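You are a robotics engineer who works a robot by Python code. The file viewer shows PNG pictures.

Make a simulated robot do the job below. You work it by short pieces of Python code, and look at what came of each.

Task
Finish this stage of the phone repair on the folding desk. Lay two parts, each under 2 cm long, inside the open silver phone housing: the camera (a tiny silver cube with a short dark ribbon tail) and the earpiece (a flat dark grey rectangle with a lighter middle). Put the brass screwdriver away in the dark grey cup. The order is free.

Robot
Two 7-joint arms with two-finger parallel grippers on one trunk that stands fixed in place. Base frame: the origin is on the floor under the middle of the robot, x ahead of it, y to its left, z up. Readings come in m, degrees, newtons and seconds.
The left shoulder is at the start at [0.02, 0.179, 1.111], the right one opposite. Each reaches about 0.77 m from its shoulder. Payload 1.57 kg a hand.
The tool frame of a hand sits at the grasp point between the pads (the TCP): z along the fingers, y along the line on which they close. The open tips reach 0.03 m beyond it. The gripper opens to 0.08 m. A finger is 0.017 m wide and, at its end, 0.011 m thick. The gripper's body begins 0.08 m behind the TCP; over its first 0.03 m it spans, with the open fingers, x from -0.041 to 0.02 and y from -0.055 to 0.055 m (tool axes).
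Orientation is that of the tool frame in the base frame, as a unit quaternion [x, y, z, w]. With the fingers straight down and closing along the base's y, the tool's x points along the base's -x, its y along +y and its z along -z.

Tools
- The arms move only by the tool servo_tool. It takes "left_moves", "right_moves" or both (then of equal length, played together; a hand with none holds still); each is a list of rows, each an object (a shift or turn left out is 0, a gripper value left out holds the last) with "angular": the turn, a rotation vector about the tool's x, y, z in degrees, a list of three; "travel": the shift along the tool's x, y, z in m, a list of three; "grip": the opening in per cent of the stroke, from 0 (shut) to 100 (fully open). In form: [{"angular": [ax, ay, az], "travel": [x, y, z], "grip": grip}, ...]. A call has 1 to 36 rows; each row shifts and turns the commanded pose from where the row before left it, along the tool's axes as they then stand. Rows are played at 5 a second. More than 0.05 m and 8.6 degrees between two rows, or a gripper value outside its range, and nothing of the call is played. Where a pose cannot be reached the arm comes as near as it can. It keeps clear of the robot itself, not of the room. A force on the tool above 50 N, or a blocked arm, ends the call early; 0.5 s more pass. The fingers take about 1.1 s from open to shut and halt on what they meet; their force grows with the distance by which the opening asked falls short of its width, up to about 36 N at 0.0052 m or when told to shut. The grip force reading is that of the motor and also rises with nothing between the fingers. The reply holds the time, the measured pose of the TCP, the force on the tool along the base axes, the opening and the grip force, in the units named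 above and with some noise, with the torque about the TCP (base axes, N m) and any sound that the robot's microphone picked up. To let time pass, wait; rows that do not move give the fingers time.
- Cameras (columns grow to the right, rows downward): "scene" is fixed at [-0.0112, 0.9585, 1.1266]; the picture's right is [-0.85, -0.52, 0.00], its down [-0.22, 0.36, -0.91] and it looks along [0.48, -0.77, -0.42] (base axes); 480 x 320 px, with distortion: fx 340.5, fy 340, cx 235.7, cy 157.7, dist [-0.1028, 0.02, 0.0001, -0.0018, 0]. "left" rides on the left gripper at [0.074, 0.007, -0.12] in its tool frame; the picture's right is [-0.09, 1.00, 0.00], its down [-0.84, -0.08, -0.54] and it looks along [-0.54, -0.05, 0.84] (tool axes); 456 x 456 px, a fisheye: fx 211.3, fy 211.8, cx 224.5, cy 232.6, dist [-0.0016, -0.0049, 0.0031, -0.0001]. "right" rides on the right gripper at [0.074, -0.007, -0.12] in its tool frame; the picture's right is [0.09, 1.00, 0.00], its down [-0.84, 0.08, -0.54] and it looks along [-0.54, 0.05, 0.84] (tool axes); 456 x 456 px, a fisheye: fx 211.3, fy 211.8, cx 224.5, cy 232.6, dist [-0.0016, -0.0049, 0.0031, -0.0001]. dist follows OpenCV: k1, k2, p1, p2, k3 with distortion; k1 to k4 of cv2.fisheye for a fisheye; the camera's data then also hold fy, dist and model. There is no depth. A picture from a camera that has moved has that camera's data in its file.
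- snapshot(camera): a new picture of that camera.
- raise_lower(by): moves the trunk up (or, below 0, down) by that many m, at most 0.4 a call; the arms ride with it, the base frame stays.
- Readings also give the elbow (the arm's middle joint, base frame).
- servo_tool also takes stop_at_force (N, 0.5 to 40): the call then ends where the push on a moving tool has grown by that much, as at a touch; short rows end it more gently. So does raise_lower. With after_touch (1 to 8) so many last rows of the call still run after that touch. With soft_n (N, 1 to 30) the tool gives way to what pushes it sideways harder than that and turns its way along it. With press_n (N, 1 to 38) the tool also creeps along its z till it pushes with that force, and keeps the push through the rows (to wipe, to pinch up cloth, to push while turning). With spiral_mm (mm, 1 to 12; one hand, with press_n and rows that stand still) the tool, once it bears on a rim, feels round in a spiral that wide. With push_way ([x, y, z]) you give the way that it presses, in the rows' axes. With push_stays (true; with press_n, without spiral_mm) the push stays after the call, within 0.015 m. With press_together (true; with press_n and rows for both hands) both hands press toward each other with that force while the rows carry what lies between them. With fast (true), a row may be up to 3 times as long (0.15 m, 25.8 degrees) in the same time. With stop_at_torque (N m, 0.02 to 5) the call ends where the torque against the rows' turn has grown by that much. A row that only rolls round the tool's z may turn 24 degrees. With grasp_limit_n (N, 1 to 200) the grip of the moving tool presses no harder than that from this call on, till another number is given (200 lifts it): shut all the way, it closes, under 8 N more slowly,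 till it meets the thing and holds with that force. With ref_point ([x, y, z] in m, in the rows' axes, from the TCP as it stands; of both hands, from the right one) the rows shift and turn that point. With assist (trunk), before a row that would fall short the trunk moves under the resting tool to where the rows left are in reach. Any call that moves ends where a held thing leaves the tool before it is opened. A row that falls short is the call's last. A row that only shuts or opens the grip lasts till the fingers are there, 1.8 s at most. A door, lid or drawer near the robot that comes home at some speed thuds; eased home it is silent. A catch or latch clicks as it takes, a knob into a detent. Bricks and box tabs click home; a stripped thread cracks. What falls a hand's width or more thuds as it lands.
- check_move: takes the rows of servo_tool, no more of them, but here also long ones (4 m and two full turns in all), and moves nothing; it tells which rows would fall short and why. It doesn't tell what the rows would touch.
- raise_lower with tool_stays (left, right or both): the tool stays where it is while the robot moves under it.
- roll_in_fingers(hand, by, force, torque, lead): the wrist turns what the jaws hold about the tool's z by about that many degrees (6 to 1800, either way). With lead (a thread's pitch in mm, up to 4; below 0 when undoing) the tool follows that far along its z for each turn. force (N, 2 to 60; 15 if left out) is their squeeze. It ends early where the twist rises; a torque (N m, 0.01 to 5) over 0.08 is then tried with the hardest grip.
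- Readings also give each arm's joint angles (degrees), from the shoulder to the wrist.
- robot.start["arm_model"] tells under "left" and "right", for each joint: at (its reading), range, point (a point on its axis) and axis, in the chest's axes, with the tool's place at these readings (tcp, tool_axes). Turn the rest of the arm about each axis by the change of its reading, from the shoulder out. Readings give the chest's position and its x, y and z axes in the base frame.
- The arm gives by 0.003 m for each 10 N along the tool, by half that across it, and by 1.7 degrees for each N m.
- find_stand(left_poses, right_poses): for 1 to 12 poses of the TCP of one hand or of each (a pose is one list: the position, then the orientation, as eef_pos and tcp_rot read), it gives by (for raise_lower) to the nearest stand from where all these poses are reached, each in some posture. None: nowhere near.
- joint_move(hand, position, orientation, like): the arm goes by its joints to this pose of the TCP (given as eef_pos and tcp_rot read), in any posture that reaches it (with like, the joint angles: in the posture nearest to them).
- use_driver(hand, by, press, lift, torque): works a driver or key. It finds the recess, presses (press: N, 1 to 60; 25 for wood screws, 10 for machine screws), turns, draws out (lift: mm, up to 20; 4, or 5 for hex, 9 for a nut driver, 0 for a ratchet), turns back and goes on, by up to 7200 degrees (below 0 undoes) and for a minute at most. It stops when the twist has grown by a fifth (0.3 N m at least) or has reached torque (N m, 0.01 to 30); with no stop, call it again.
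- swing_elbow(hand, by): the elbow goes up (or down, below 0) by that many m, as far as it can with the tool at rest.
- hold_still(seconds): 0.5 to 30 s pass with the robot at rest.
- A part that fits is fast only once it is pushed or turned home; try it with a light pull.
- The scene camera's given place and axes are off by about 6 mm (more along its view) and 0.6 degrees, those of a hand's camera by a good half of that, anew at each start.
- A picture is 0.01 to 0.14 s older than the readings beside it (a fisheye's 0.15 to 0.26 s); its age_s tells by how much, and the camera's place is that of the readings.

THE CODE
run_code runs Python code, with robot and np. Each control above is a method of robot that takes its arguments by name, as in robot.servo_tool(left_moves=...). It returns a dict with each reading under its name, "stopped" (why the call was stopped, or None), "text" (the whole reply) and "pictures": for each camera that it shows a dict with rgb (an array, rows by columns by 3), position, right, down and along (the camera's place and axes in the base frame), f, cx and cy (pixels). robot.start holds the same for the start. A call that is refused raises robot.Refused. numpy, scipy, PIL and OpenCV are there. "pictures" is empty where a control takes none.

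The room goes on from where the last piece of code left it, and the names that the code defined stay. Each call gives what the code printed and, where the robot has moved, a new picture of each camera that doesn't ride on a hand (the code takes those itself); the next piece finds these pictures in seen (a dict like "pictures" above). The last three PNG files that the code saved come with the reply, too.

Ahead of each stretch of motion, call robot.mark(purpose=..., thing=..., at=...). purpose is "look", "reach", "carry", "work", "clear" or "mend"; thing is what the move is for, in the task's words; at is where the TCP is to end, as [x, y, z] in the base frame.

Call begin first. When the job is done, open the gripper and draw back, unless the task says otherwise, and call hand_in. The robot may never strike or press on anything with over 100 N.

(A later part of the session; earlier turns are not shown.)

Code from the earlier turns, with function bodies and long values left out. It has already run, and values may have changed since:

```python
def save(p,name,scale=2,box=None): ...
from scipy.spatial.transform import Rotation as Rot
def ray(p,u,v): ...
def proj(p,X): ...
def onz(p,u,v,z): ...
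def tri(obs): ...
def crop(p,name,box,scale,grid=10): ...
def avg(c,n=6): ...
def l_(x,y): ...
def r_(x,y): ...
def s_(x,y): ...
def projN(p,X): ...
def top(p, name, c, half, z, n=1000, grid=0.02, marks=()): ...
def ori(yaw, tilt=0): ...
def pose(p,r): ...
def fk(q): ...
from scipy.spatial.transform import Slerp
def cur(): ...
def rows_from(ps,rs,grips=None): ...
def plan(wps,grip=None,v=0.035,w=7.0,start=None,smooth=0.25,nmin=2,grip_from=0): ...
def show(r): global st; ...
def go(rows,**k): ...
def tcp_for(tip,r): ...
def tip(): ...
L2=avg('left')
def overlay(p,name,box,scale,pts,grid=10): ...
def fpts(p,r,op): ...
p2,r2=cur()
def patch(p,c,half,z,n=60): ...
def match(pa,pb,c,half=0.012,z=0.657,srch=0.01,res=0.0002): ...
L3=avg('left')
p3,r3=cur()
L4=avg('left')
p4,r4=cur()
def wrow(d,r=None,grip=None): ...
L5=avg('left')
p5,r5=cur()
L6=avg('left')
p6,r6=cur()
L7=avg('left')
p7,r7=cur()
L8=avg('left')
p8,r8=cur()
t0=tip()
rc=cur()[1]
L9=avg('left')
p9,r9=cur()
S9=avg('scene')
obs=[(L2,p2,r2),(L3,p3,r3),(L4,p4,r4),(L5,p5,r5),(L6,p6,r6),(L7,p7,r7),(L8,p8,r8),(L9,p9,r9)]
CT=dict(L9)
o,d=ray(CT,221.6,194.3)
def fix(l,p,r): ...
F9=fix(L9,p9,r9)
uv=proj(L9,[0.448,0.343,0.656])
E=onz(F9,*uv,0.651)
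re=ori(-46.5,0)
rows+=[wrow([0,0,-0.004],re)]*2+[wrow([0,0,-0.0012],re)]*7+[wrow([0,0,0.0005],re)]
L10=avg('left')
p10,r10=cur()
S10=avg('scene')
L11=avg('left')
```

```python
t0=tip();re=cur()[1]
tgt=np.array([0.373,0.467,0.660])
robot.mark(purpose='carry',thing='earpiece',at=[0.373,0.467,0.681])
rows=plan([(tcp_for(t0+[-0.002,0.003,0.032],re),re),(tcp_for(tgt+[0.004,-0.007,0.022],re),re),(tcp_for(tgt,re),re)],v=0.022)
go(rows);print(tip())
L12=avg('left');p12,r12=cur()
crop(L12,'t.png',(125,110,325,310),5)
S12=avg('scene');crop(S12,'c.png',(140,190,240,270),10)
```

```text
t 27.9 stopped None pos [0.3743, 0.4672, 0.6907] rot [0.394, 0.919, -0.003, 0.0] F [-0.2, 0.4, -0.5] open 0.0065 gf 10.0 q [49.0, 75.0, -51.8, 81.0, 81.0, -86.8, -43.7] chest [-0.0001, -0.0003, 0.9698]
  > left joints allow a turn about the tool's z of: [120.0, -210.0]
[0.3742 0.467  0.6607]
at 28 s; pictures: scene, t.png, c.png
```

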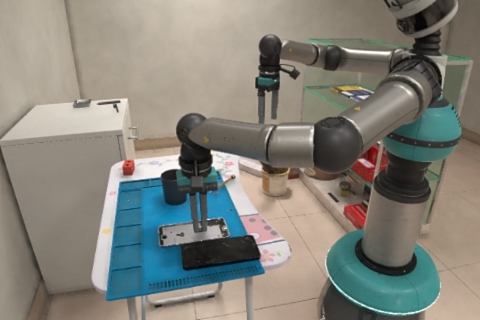

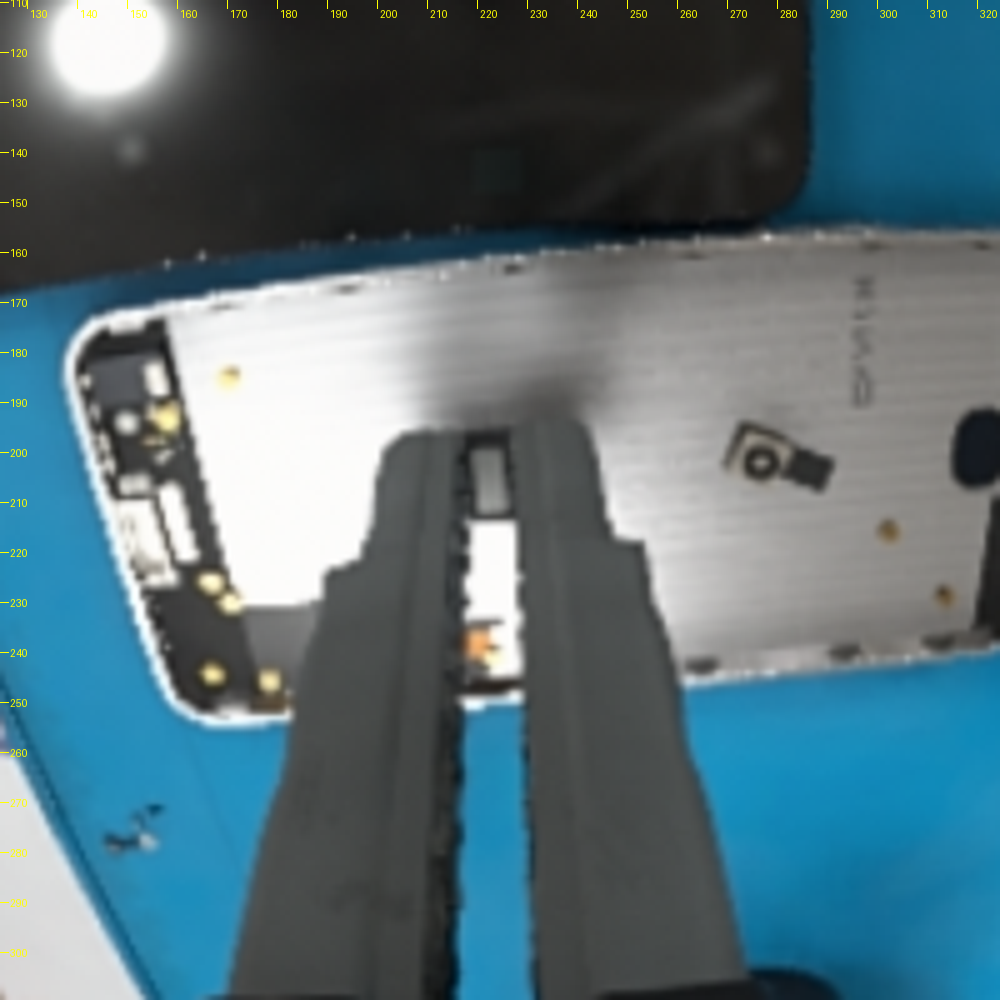

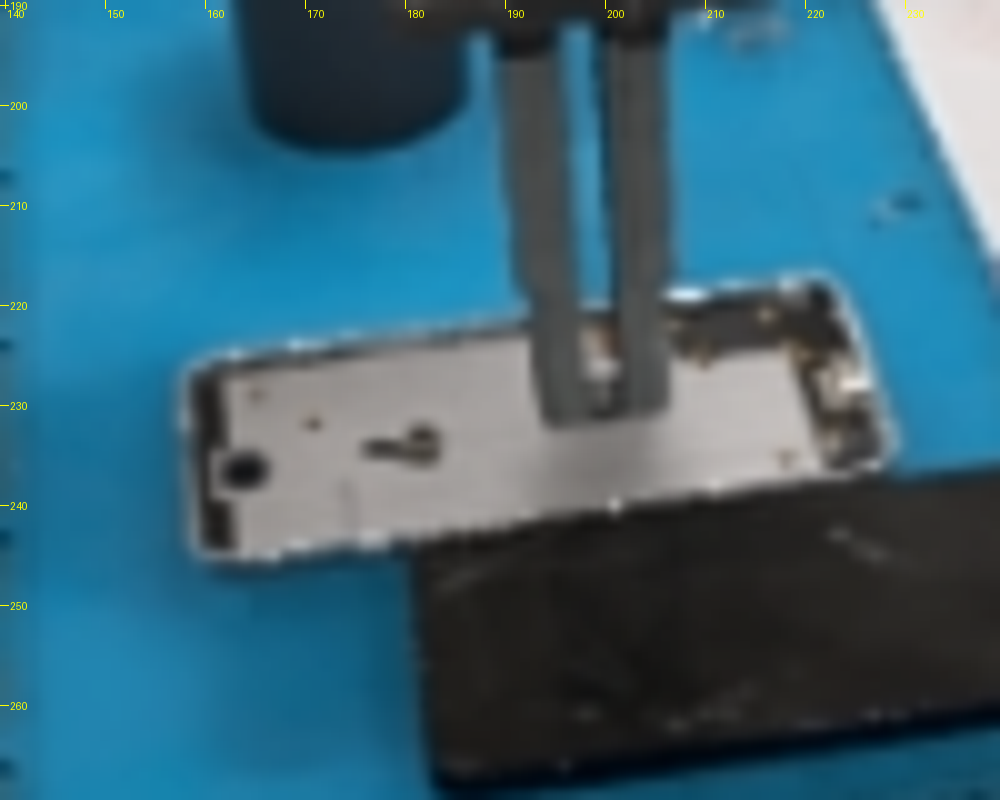

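```python
robot.mark(purpose='carry',thing='earpiece',at=[0.374,0.467,0.681])
rows=[wrow([0,0,-0.0035])]*2+[wrow([0,0,-0.0012])]*8+[wrow([0,0,0.0004])]
r=go(rows,stop_at_force=2.0,after_touch=1);print(tip())
if 'touch' in r['text'] and tip()[2]<0.6535:
    robot.mark(purpose='clear',thing='earpiece',at=list(map(float,cur()[0])))
    go([{'grip':22}])
L13=avg('left');p13,r13=cur();F13=fix(L13,p13,r13)
save(L13,'l.png',2)
top(F9,'t2.png',(0.52,0.38),0.06,0.722,grid=0.01)
top(F13,'t3.png',(0.46,0.26),0.08,0.652,grid=0.01)
```

```text
t 30.0 stopped None pos [0.3725, 0.4676, 0.6803] rot [0.394, 0.919, -0.003, 0.0] F [-0.4, -0.4, 0.8] open 0.0065 gf 9.5 q [47.8, 74.7, -52.1, 80.7, 80.8, -85.3, -43.6] chest [-0.0001, -0.0003, 0.9698]
  > left joints allow a turn about the tool's z of: [120.0, -210.0]
  > a touch in row 7; it went on from row 11
[0.3724 0.4674 0.6503]
t 30.6 stopped None pos [0.3725, 0.4675, 0.6803] rot [0.394, 0.919, -0.003, 0.0] F [-0.7, -0.5, -0.1] open 0.0175 gf 0.0 q [47.8, 74.7, -52.1, 80.7, 80.8, -85.3, -43.6] chest [-0.0001, -0.0003, 0.9698]
  > left joints allow a turn about the tool's z of: [120.0, -210.0]
at 31 s; pictures: scene, l.png, t2.png, t3.png
```

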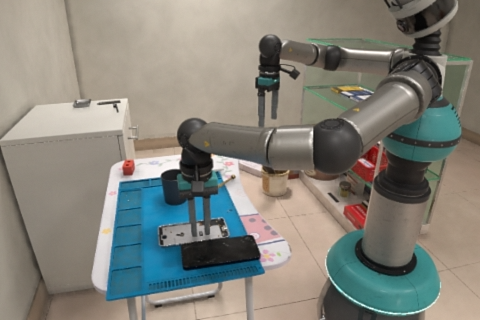

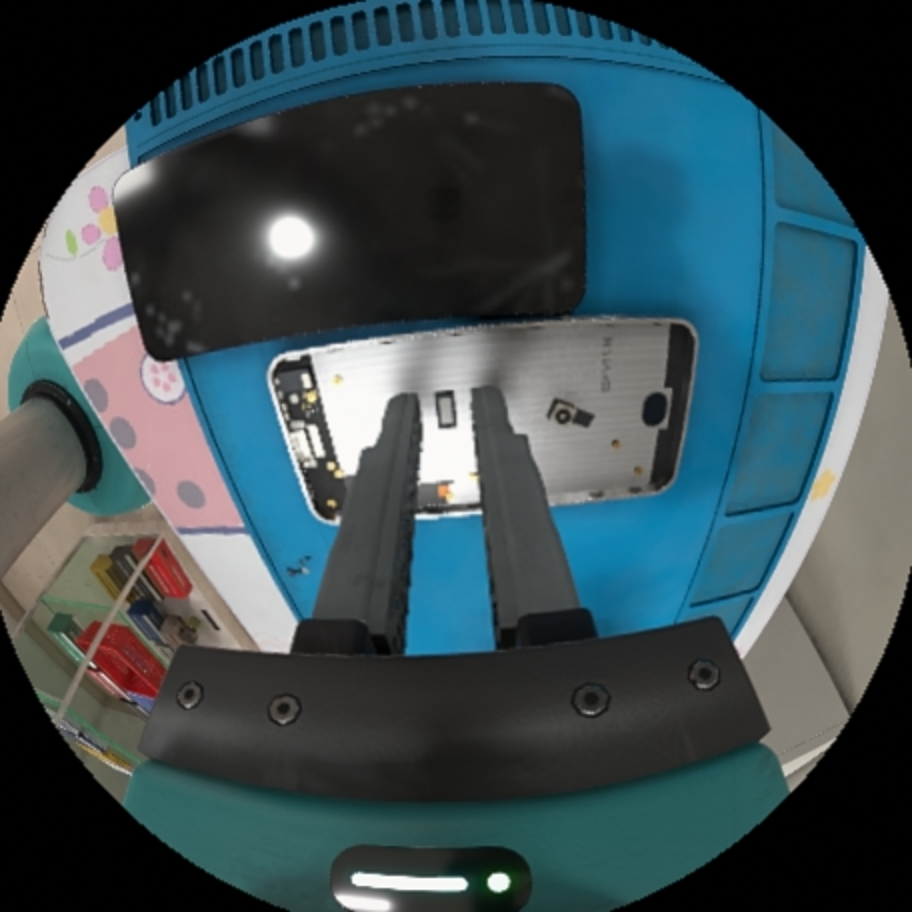

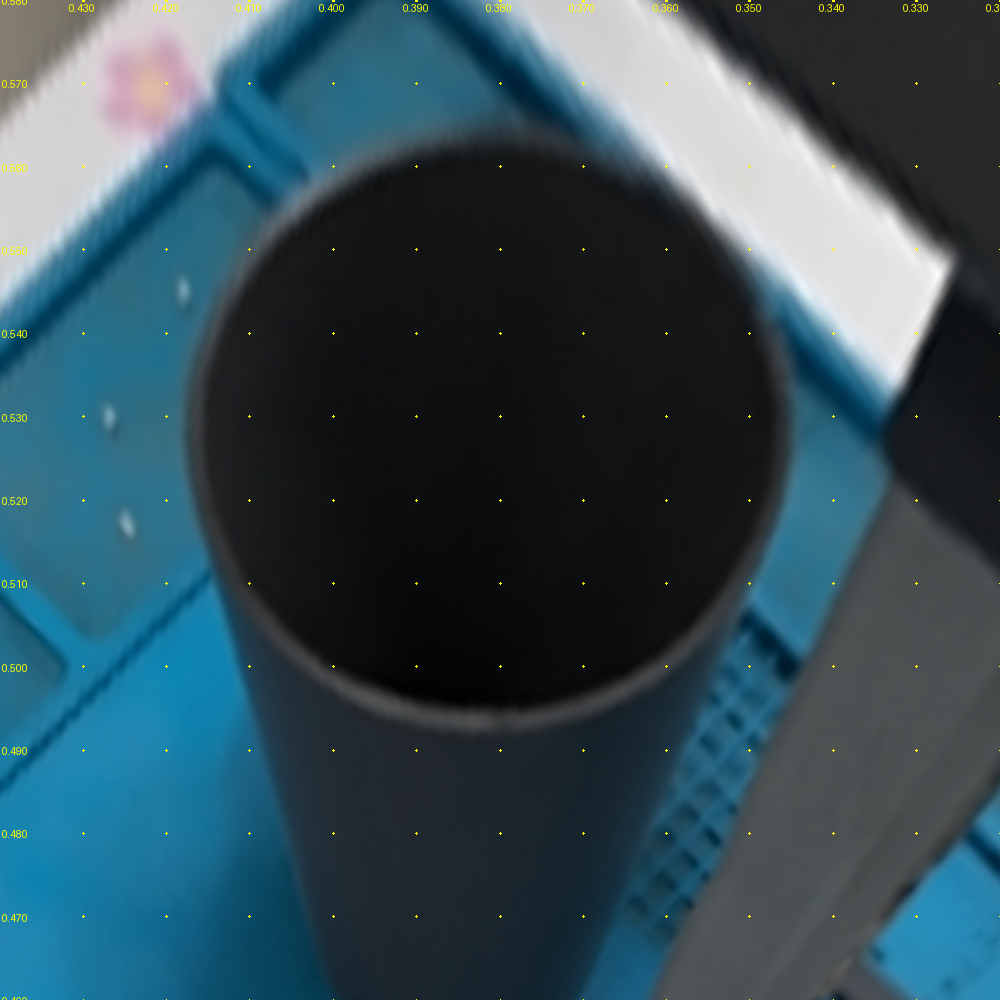

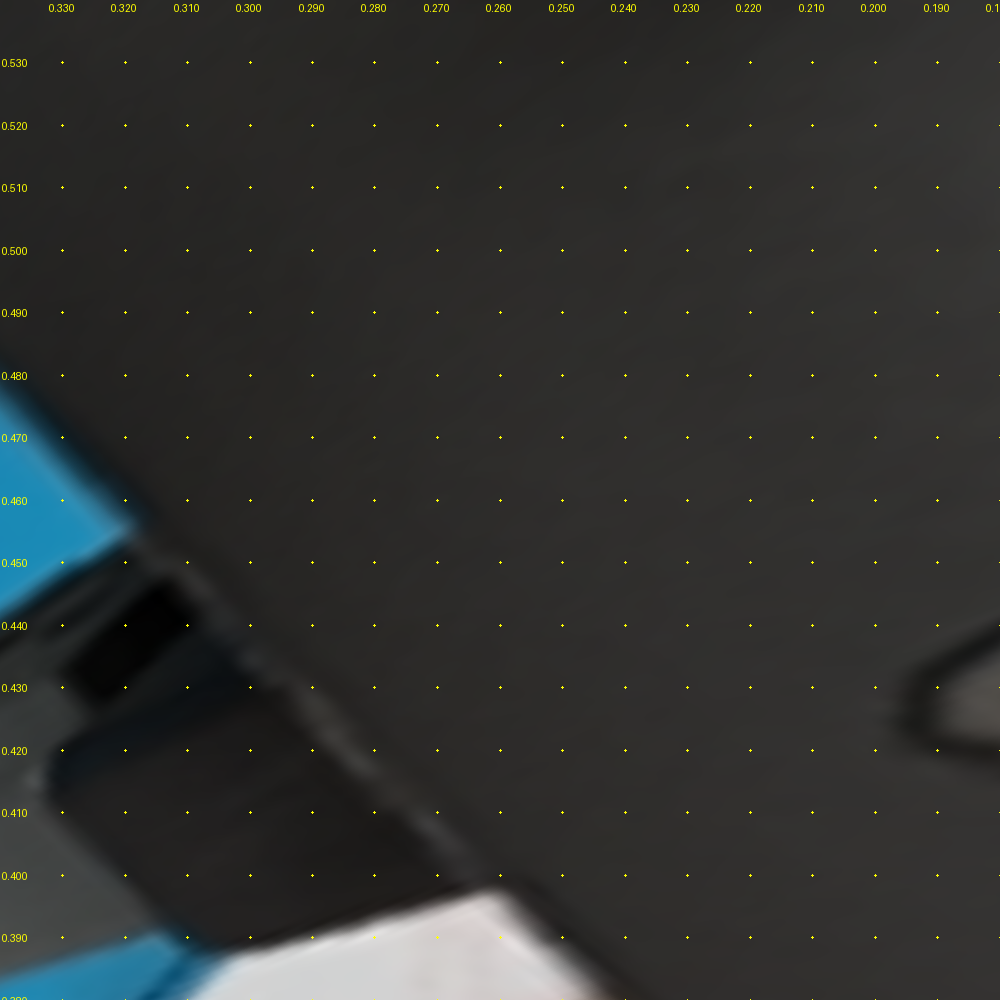

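```python
F10=fix(L10,p10,r10);F2=fix(L2,p2,r2);F7=fix(L7,p7,r7)
top(F9,'a.png',(0.52,0.38),0.06,0.6485,grid=0.01)
top(F7,'b.png',(0.52,0.38),0.06,0.722,grid=0.01)
top(F9,'c.png',(0.46,0.26),0.08,0.652,grid=0.01)
```

```text
at 31 s; pictures: a.png, b.png, c.png
```

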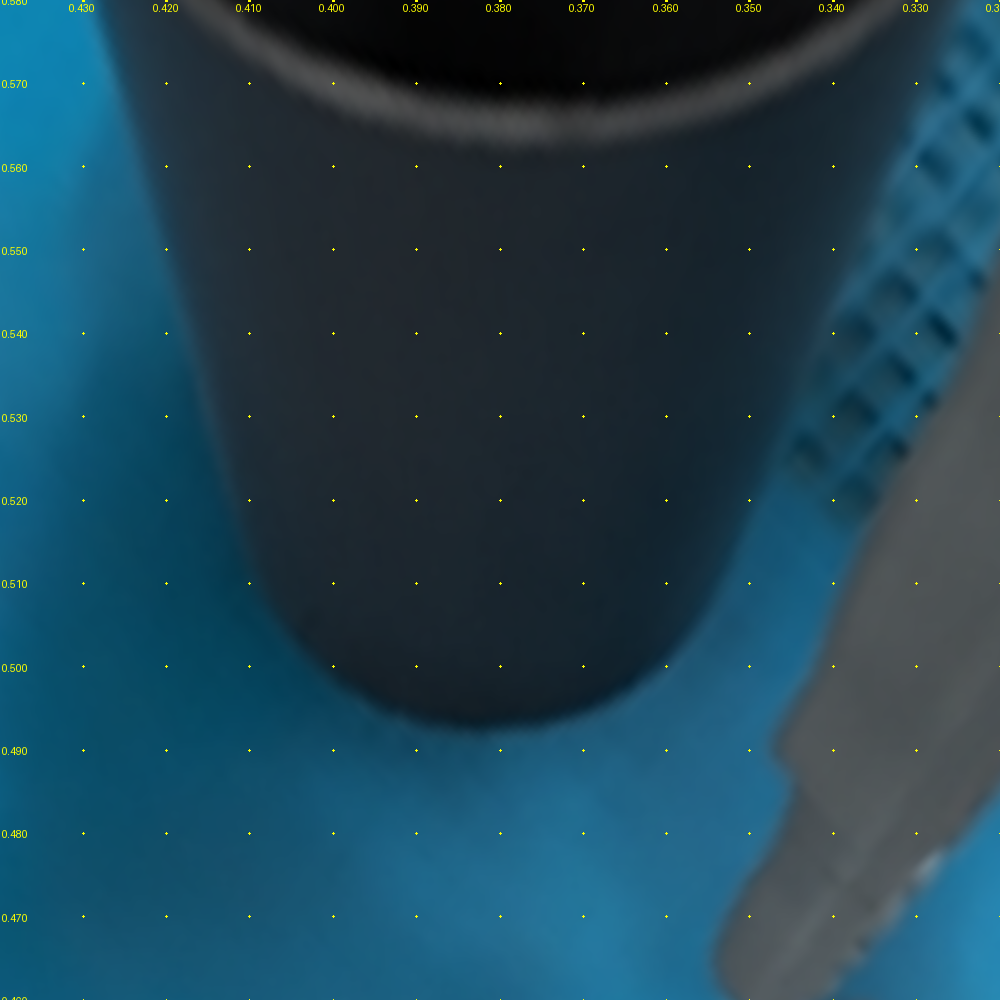

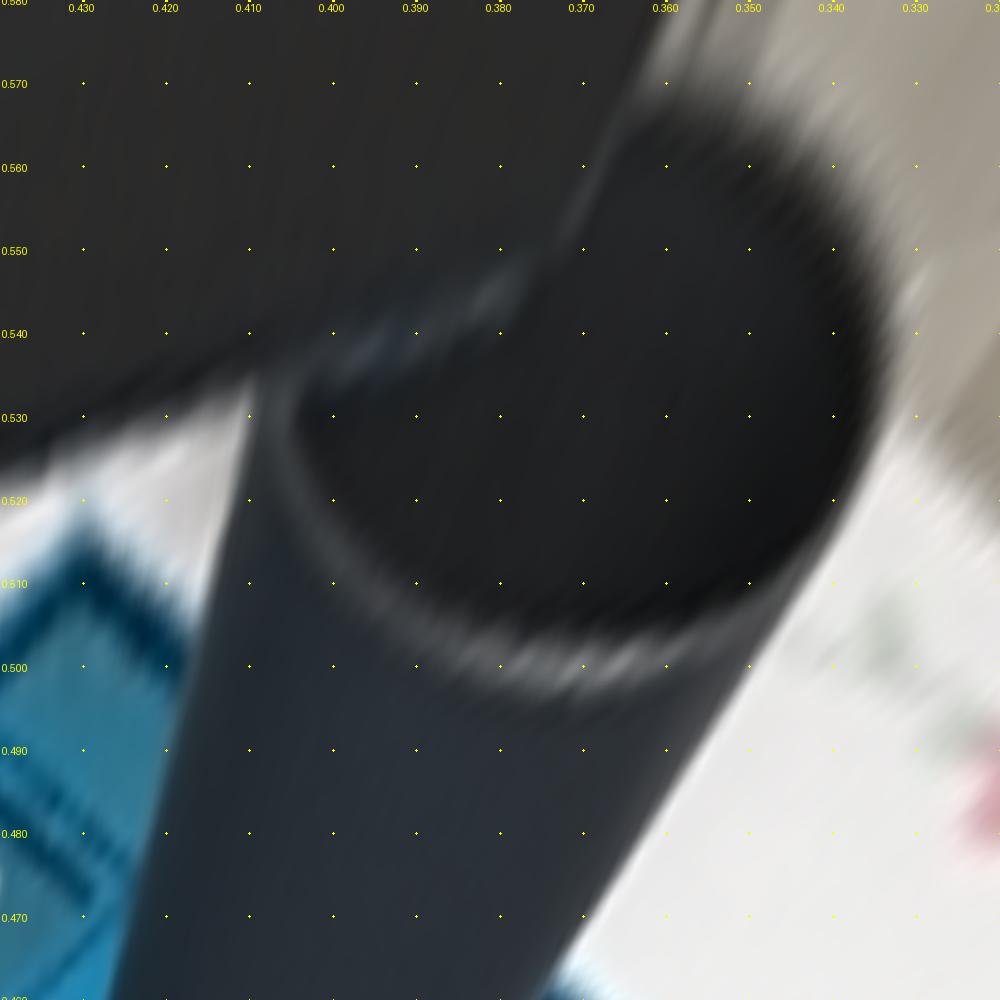

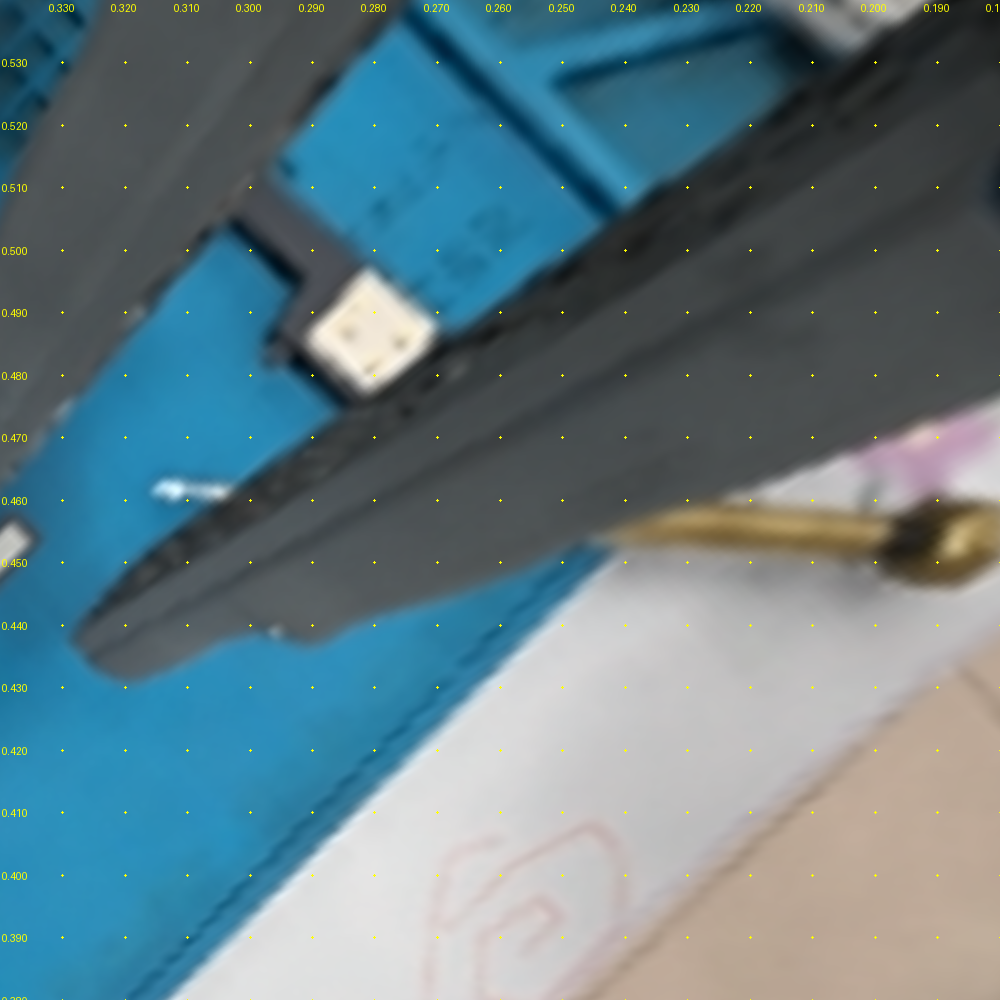

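```python
t0=tip();re=cur()[1]
rs=ori(-94.7,15)
G=np.array([0.455,0.228,0.6515])
rows=plan([(tcp_for(t0+[0,0,0.032],re),re),(tcp_for([0.448,0.245,0.705],ori(-89,13)),ori(-89,13)),(tcp_for(G+[0,0,0.022],rs),rs)],v=0.032,w=7.5,grip=27,grip_from=3)
C=np.array([0.5235,0.381])
psi=-35;h=np.array([np.cos(np.radians(psi)),np.sin(np.radians(psi)),0]);rk=ori(psi,-50)
Gc=np.array([*C,0.6485])+h*0.013+[0,0,0.083]
rows2=plan([(tcp_for(G+[0,0,0.05],rs),rs),(tcp_for(Gc+h*0.02+[0,0,0.10],rk),rk),(tcp_for(Gc,rk),rk)],start=(tcp_for(G+[0,0,0.022],rs),rs),v=0.05,w=8.5)
print(len(rows),len(rows2))
c=robot.check_move(left_moves=(rows+rows2)[:36])['text'];print(c)
if c.startswith('every row'):
    robot.mark(purpose='reach',thing='brass screwdriver',at=list(map(float,tcp_for(G,rs))))
    go(rows);print(tip())
    L14=avg('left');p14,r14=cur();F14=fix(L14,p14,r14)
    save(L14,'l.png',2)
    top(F14,'t.png',(0.455,0.25),0.075,0.653,grid=0.01)
    R14=avg('right');crop(R14,'r.png',(280,100,456,300),5)
```

```text
12 15
every row is in reach
t 33.5 stopped None pos [0.4537, 0.2206, 0.7004] rot [0.729, 0.672, 0.095, -0.09] F [0.3, -1.4, 0.6] open 0.0212 gf 0.0 q [69.9, 40.0, -73.1, 90.2, 63.5, -103.8, -49.0] chest [-0.0001, -0.0003, 0.9694]
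  > left joints allow a turn about the tool's z of: [120.0, -230.0]
[0.4542 0.2284 0.6714]
at 33 s; pictures: scene, l.png, t.png, r.png
```

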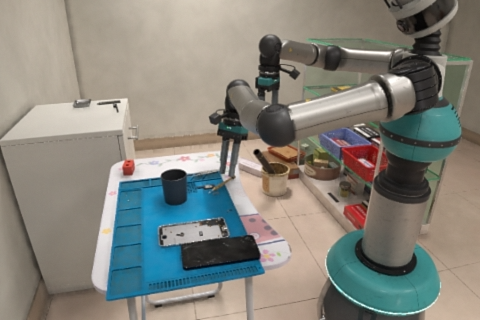

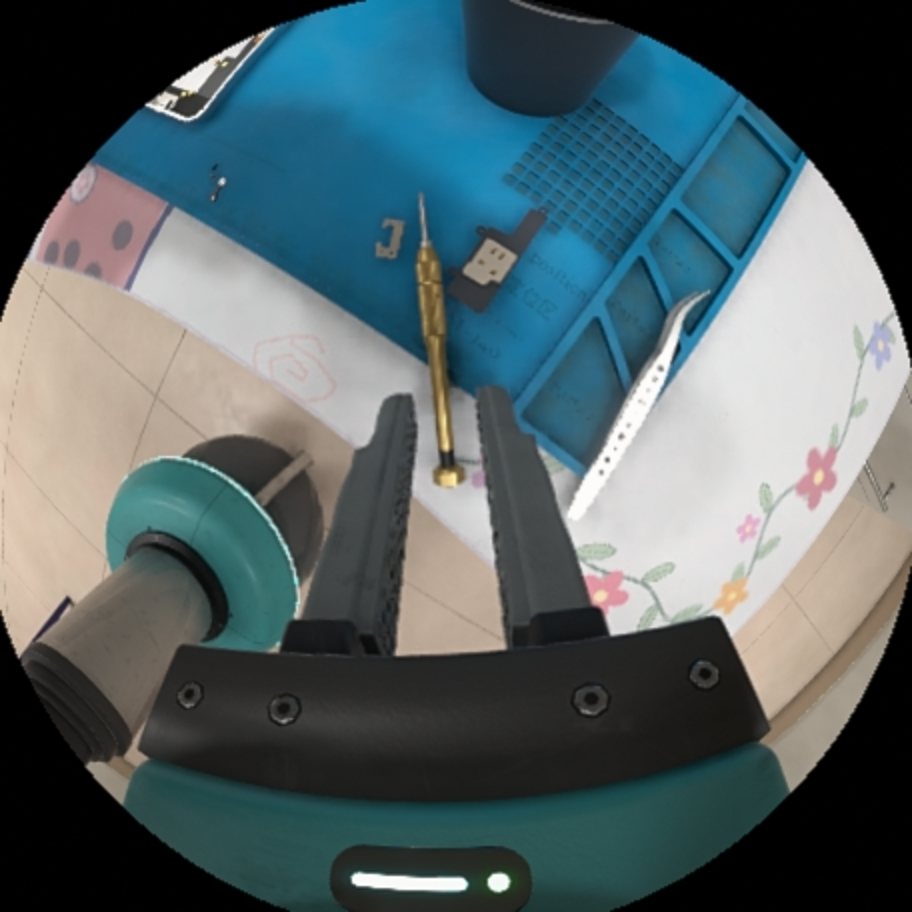

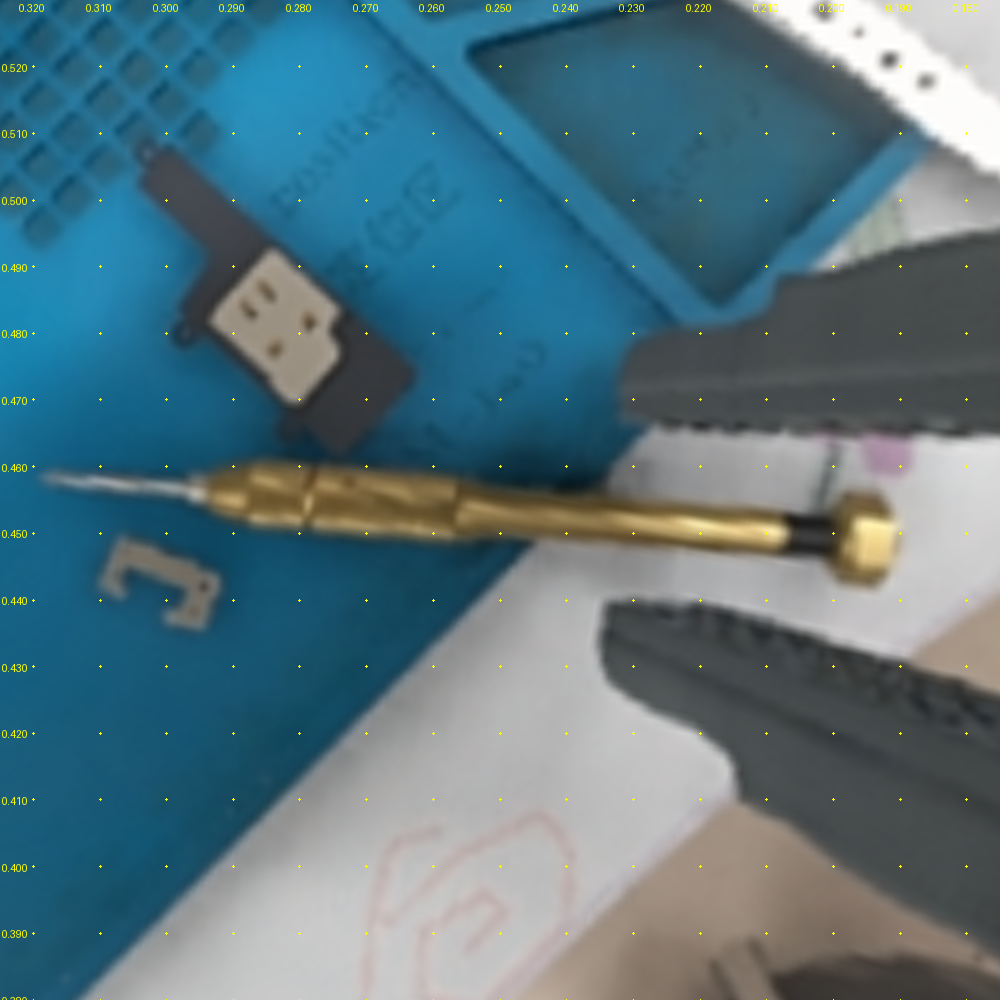

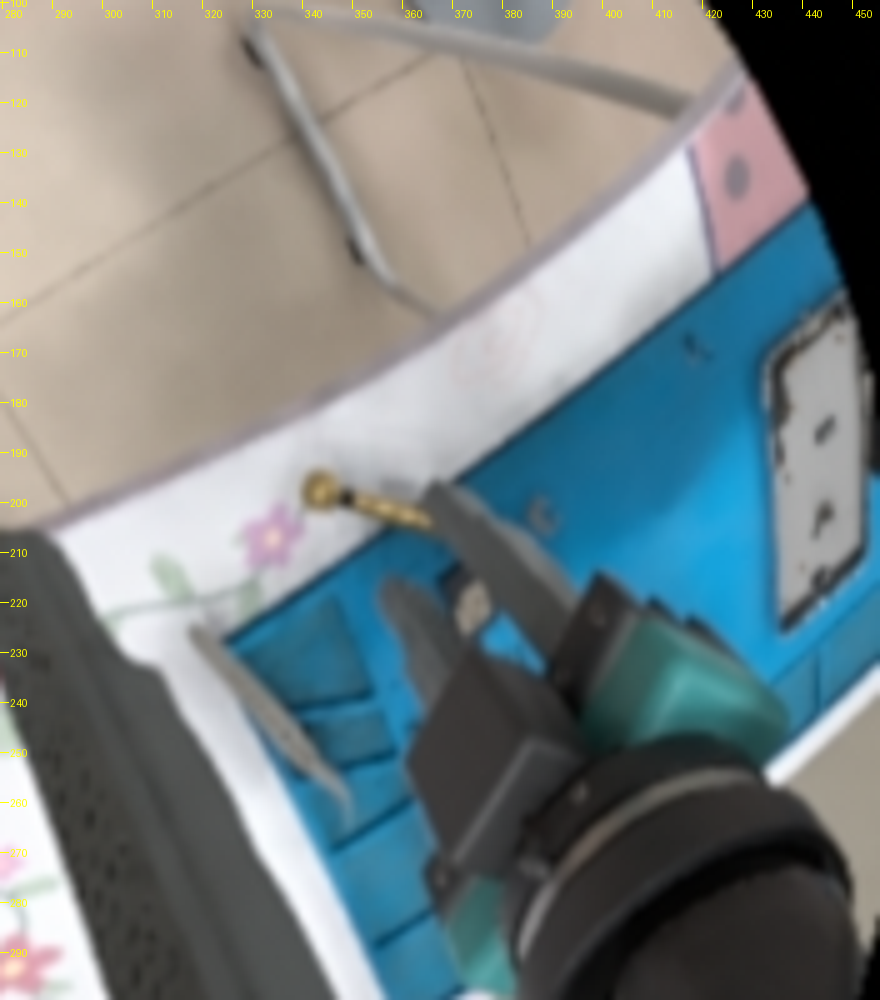

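```python
G=np.array([0.4519,0.231,0.650])
robot.mark(purpose='reach',thing='brass screwdriver',at=list(map(float,tcp_for(G,rs))))
d=np.array([G[0],G[1],0.661])-tip()
rows=[wrow(d/2)]*2+[wrow([0,0,-0.004])]*2+[wrow([0,0,-0.0012])]*7+[wrow([0,0,0.0008])]
r=go(rows,stop_at_force=2.2,after_touch=1);print(tip())
L15=avg('left');p15,r15=cur()
crop(L15,'t.png',(135,85,315,265),5)
S15=avg('scene');crop(S15,'c.png',(190,150,250,205),14)
```

```text
t 36.2 stopped None pos [0.4527, 0.2218, 0.6821] rot [0.728, 0.673, 0.095, -0.09] F [0.3, -0.9, -0.2] open 0.0212 gf 0.1 q [67.7, 40.3, -73.7, 89.9, 62.1, -101.5, -48.9] chest [-0.0001, -0.0003, 0.9694]
  > left joints allow a turn about the tool's z of: [120.0, -230.0]
  > a touch in row 9; it went on from row 12
[0.4532 0.2296 0.6531]
at 36 s; pictures: scene, t.png, c.png
```

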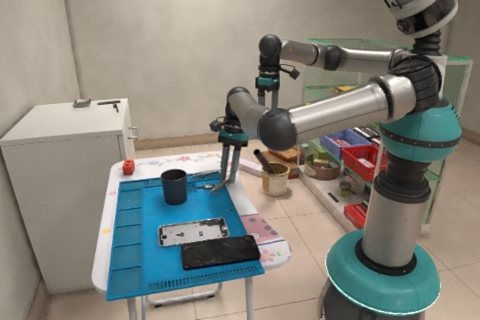

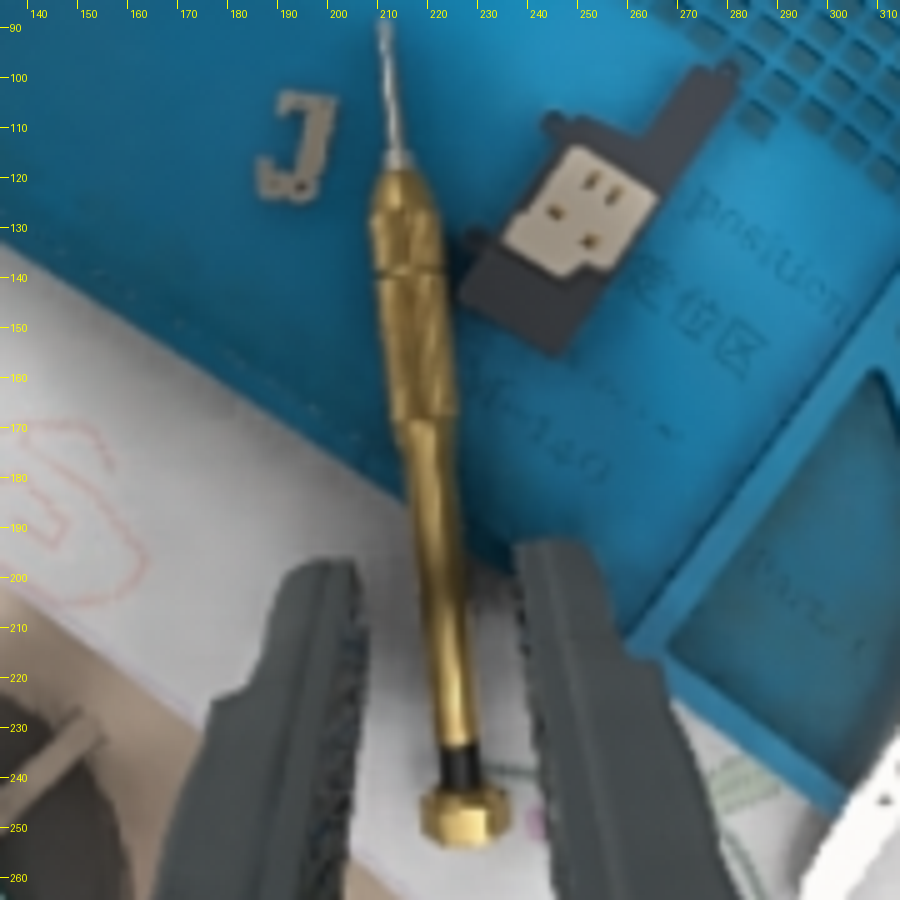

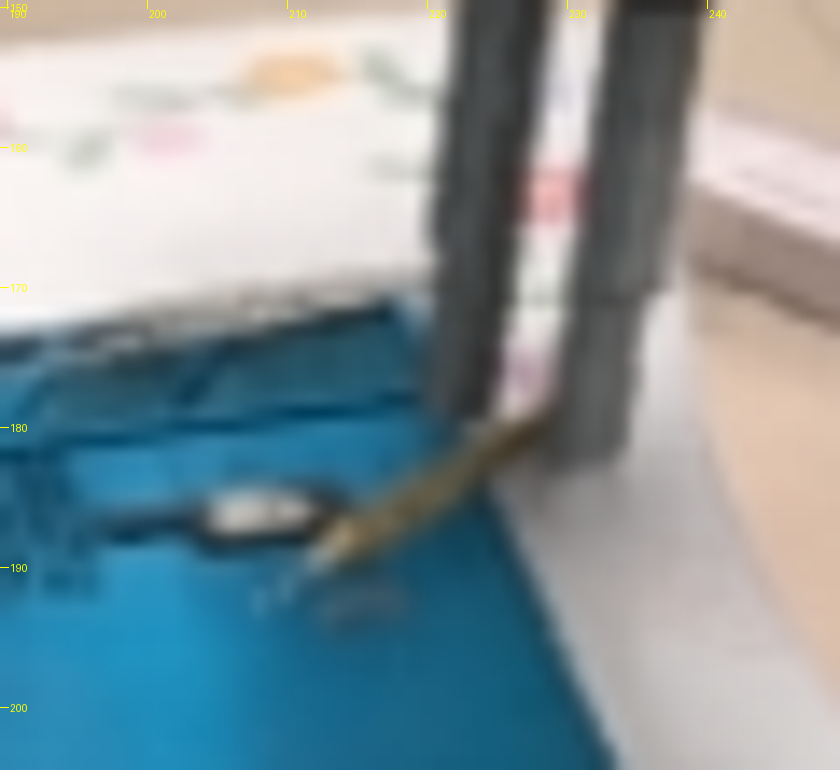

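```python
robot.mark(purpose='reach',thing='brass screwdriver',at=list(map(float,cur()[0])))
r=go([{'grip':0}],grasp_limit_n=20)
L16=avg('left');p16,r16=cur()
crop(L16,'t.png',(135,75,325,265),5)
S16=avg('scene');crop(S16,'c.png',(190,150,250,205),14)
R16=avg('right');crop(R16,'r.png',(320,170,400,240),11)
```

```text
t 37.4 stopped None pos [0.4527, 0.2218, 0.6825] rot [0.729, 0.672, 0.096, -0.089] F [-0.1, -0.2, 0.9] open 0.0057 gf 22.7 q [67.8, 40.3, -73.7, 90.0, 62.1, -101.5, -48.9] chest [-0.0001, -0.0003, 0.9694]
  > left joints allow a turn about the tool's z of: [120.0, -230.0]
at 37 s; pictures: scene, t.png, c.png, r.png
```

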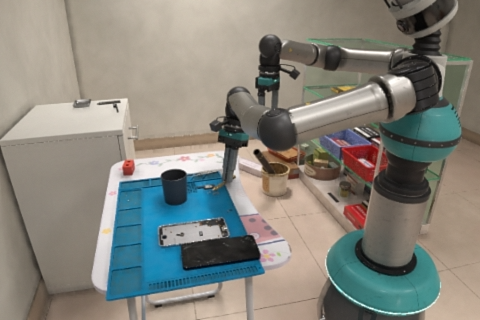

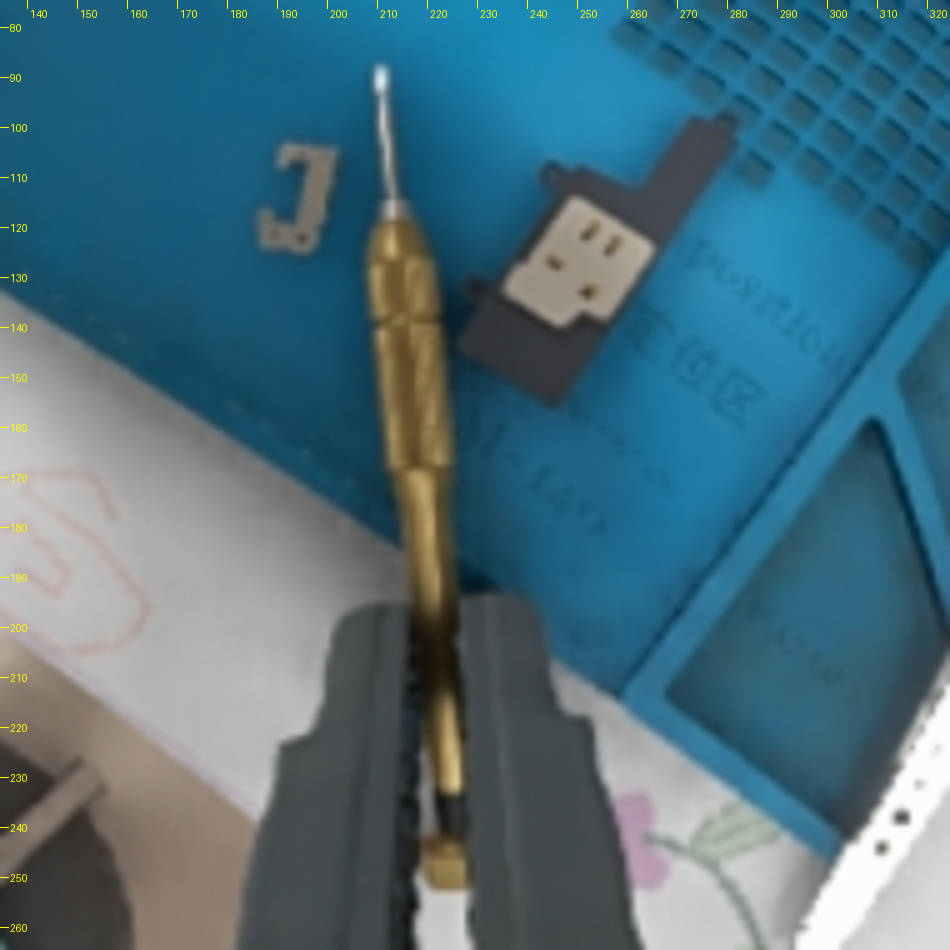

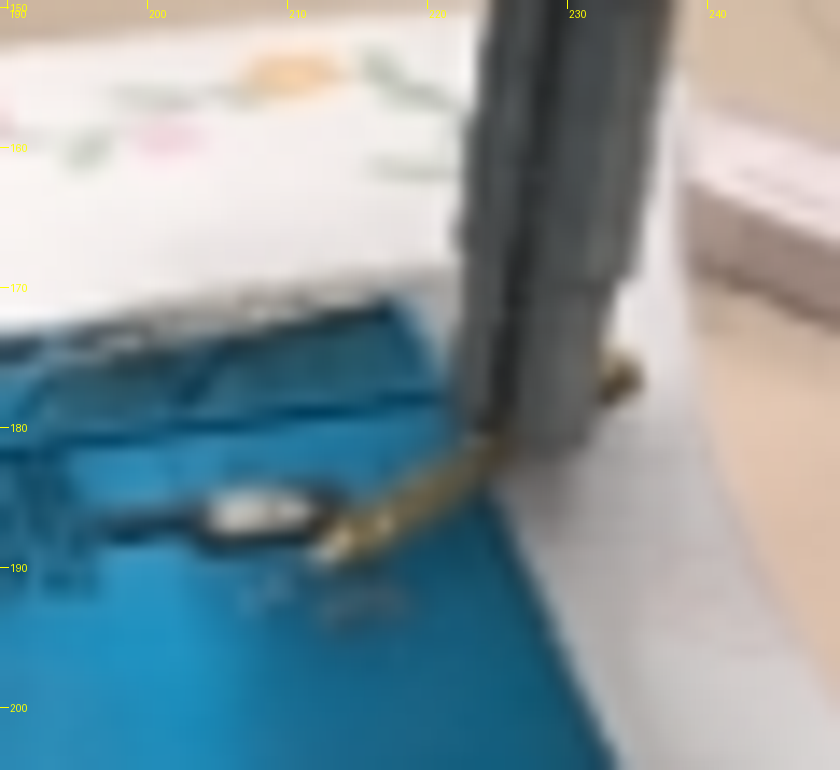

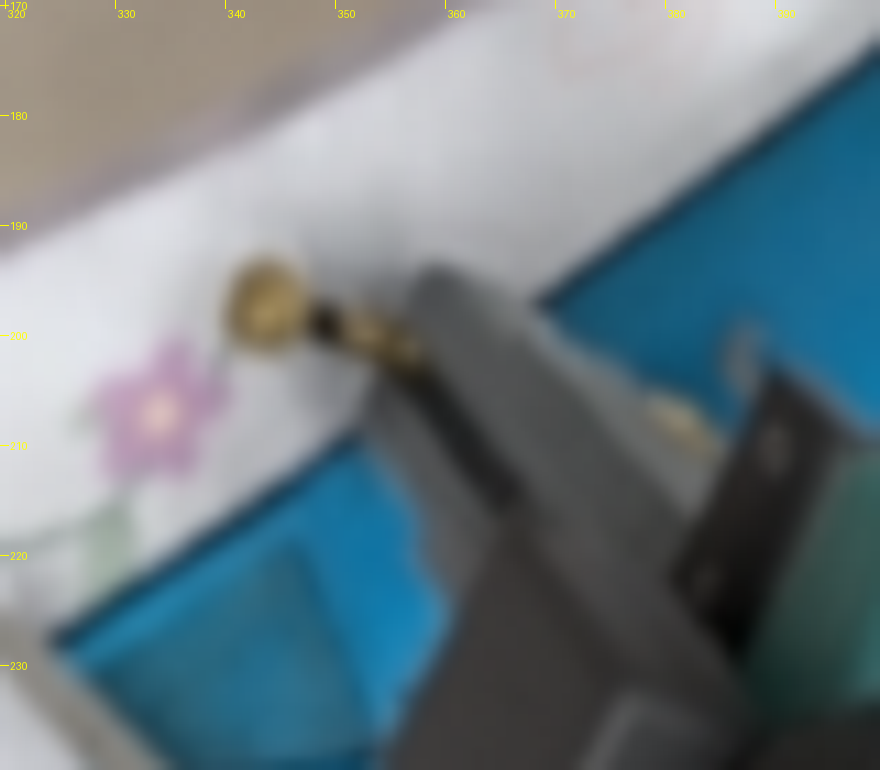

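```python
F16=fix(L16,p16,r16)
Tw=onz(F16,210.5,87.5,0.652);Tt=r16.inv().apply(Tw-p16)
Kw=onz(F16,225,251,0.6565);Kt=r16.inv().apply(Kw-p16)
print(Tw,Kw,Tt,Kt,np.linalg.norm(Tt-Kt))
rk=ori(psi,-49)
ax=rk.apply(Kt-Tt);print('lean',np.degrees(np.arccos(ax[2]/np.linalg.norm(ax))))
C3=np.array([*C,0.6485])
def tcp_sd(T,r): return np.array(T)-r.apply(Tt)
pre=tcp_sd(C3-h*0.002+[0,0,0.095],rk);end=tcp_sd(C3-h*0.022+[0,0,0.004],rk)
robot.mark(purpose='carry',thing='brass screwdriver',at=list(map(float,end)))
go(plan([(p16+[0,0,0.045],r16)],v=0.018))
L17=avg('left');p17,r17=cur()
crop(L17,'t.png',(135,75,325,265),5)
S17=avg('scene');crop(S17,'c.png',(190,140,250,195),14)
def trace(rows,p,r):
    out=[]
    for w in rows:
        p=p+r.apply(w.get('travel',[0,0,0]));r=r*Rot.from_rotvec(w.get('angular',[0,0,0]),degrees=True);out.append((p,r))
    return out
rm=Slerp([0,1],Rot.concatenate([r17,rk]))(0.55)
rows=plan([(tcp_sd([0.487,0.362,0.752],rm),rm),(pre,rk)],v=0.025,w=6.5)
for p,r in trace(rows,p17,r17):
    T=p+r.apply(Tt);print(p,T,round(np.linalg.norm(T[:2]-C),3),p+r.apply([0.074,0.007,-0.12]))
print(robot.check_move(left_moves=rows+plan([(end,rk)],start=(pre,rk)))['text'])
```

```text
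[0.4597 0.3208 0.652 ] [0.4489 0.1928 0.6565] [ 0.0879 -0.001   0.0552] [-0.0349 -0.0014  0.0175] 0.12847778166092524
lean 23.950829739956585
t 38.8 stopped None pos [0.4521, 0.2223, 0.727] rot [0.729, 0.673, 0.095, -0.089] F [-0.8, 0.0, 0.1] open 0.0057 gf 22.0 q [74.5, 41.5, -75.3, 92.1, 67.6, -104.9, -47.9] chest [-0.0001, -0.0003, 0.9695]
  > left joints allow a turn about the tool's z of: [120.0, -220.0]
[0.4557 0.2274 0.7339] [0.4605 0.3256 0.7005] 0.084 [0.4632 0.2713 0.8679]
[0.4613 0.2354 0.7448] [0.4617 0.3314 0.7052] 0.079 [0.4621 0.2881 0.8758]
[0.4684 0.2457 0.7586] [0.4639 0.3381 0.7116] 0.073 [0.4604 0.3082 0.8849]
[0.4759 0.2564 0.7731] [0.467  0.3443 0.7187] 0.067 [0.4587 0.3278 0.8937]
[0.4834 0.2671 0.7876] [0.4707 0.3497 0.7261] 0.061 [0.4565 0.3462 0.9014]
[0.4908 0.2778 0.8021] [0.4751 0.3543 0.7338] 0.055 [0.4542 0.3634 0.9083]
[0.4983 0.2885 0.8166] [0.4802 0.3582 0.7419] 0.049 [0.4518 0.3792 0.9143]
[0.5052 0.2995 0.8286] [0.4854 0.3618 0.7479] 0.043 [0.4488 0.394  0.917 ]
[0.5109 0.3112 0.8348] [0.4901 0.3655 0.7488] 0.037 [0.4447 0.4079 0.9134]
[0.5157 0.3232 0.8374] [0.4948 0.3691 0.7467] 0.031 [0.4401 0.4208 0.9057]
[0.5205 0.3353 0.8395] [0.5001 0.3724 0.7447] 0.025 [0.4357 0.4323 0.8971]
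[0.5252 0.3474 0.8415] [0.5061 0.3756 0.7435] 0.018 [0.4318 0.4424 0.8883]
[0.5297 0.3589 0.8435] [0.5127 0.378  0.7429] 0.011 [0.4283 0.4504 0.8793]
[0.5333 0.368  0.8451] [0.5185 0.3797 0.743 ] 0.005 [0.4259 0.4556 0.8719]
[0.5355 0.3738 0.8461] [0.5219 0.3821 0.7435] 0.002 [0.4256 0.4593 0.8689]
every row is in reach
at 39 s; pictures: scene, t.png, c.png
```

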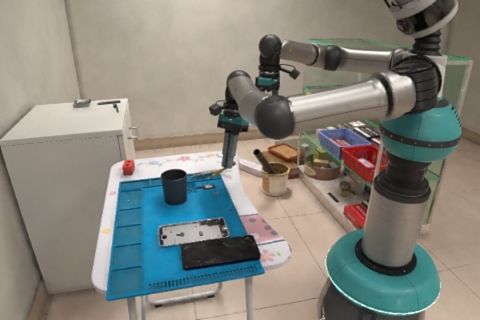

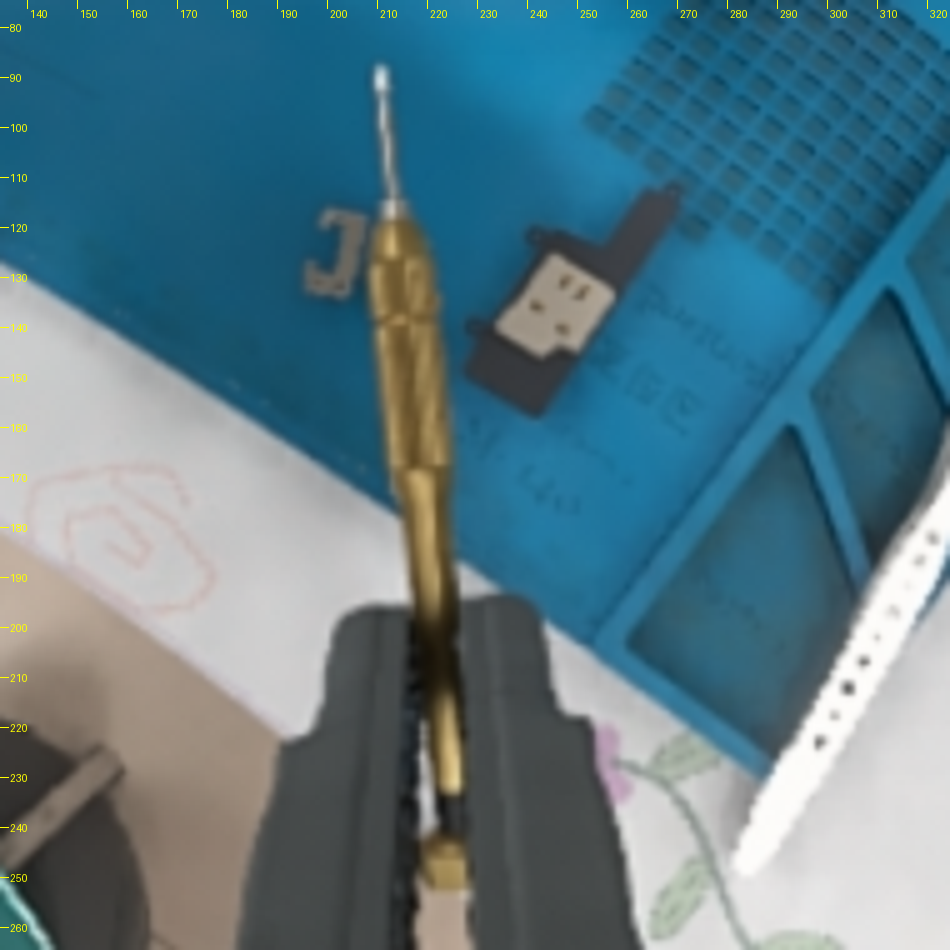

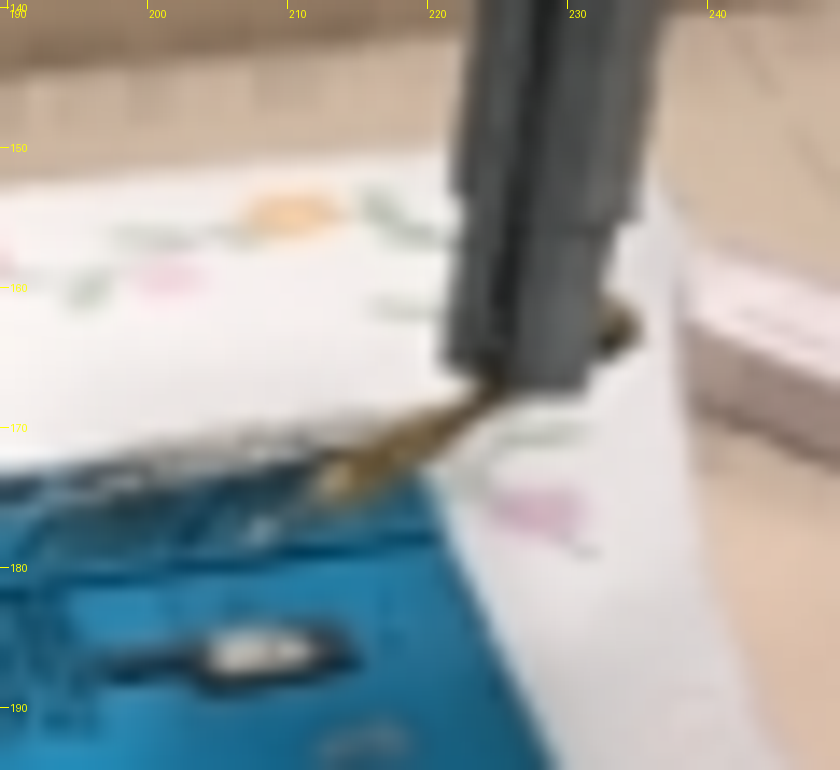

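```python
robot.mark(purpose='carry',thing='brass screwdriver',at=list(map(float,end)))
go(rows)
L18=avg('left');p18,r18=cur();F18=fix(L18,p18,r18)
print(p18+r18.apply(Tt))
ring=[np.array([C[0]+0.034*np.cos(a),C[1]+0.034*np.sin(a),0.7255]) for a in np.linspace(0,6.28,24)]
overlay(F18,'l.png',(120,0,330,260),4,ring+[C3-h*0.022+[0,0,0.004]],20)
S18=avg('scene');crop(S18,'c.png',(130,100,240,215),8)
```

```text
t 42.5 stopped None pos [0.5365, 0.3752, 0.8471] rot [0.274, 0.868, -0.124, 0.396] F [0.1, 0.1, -0.8] open 0.0057 gf 22.8 q [59.2, 66.7, -41.4, 74.3, 101.2, -64.9, -37.6] chest [-0.0001, -0.0003, 0.9694]
  > left joints allow a turn about the tool's z of: [130.0, -210.0]
[0.523  0.3837 0.7445]
at 43 s; pictures: scene, l.png, c.png
```

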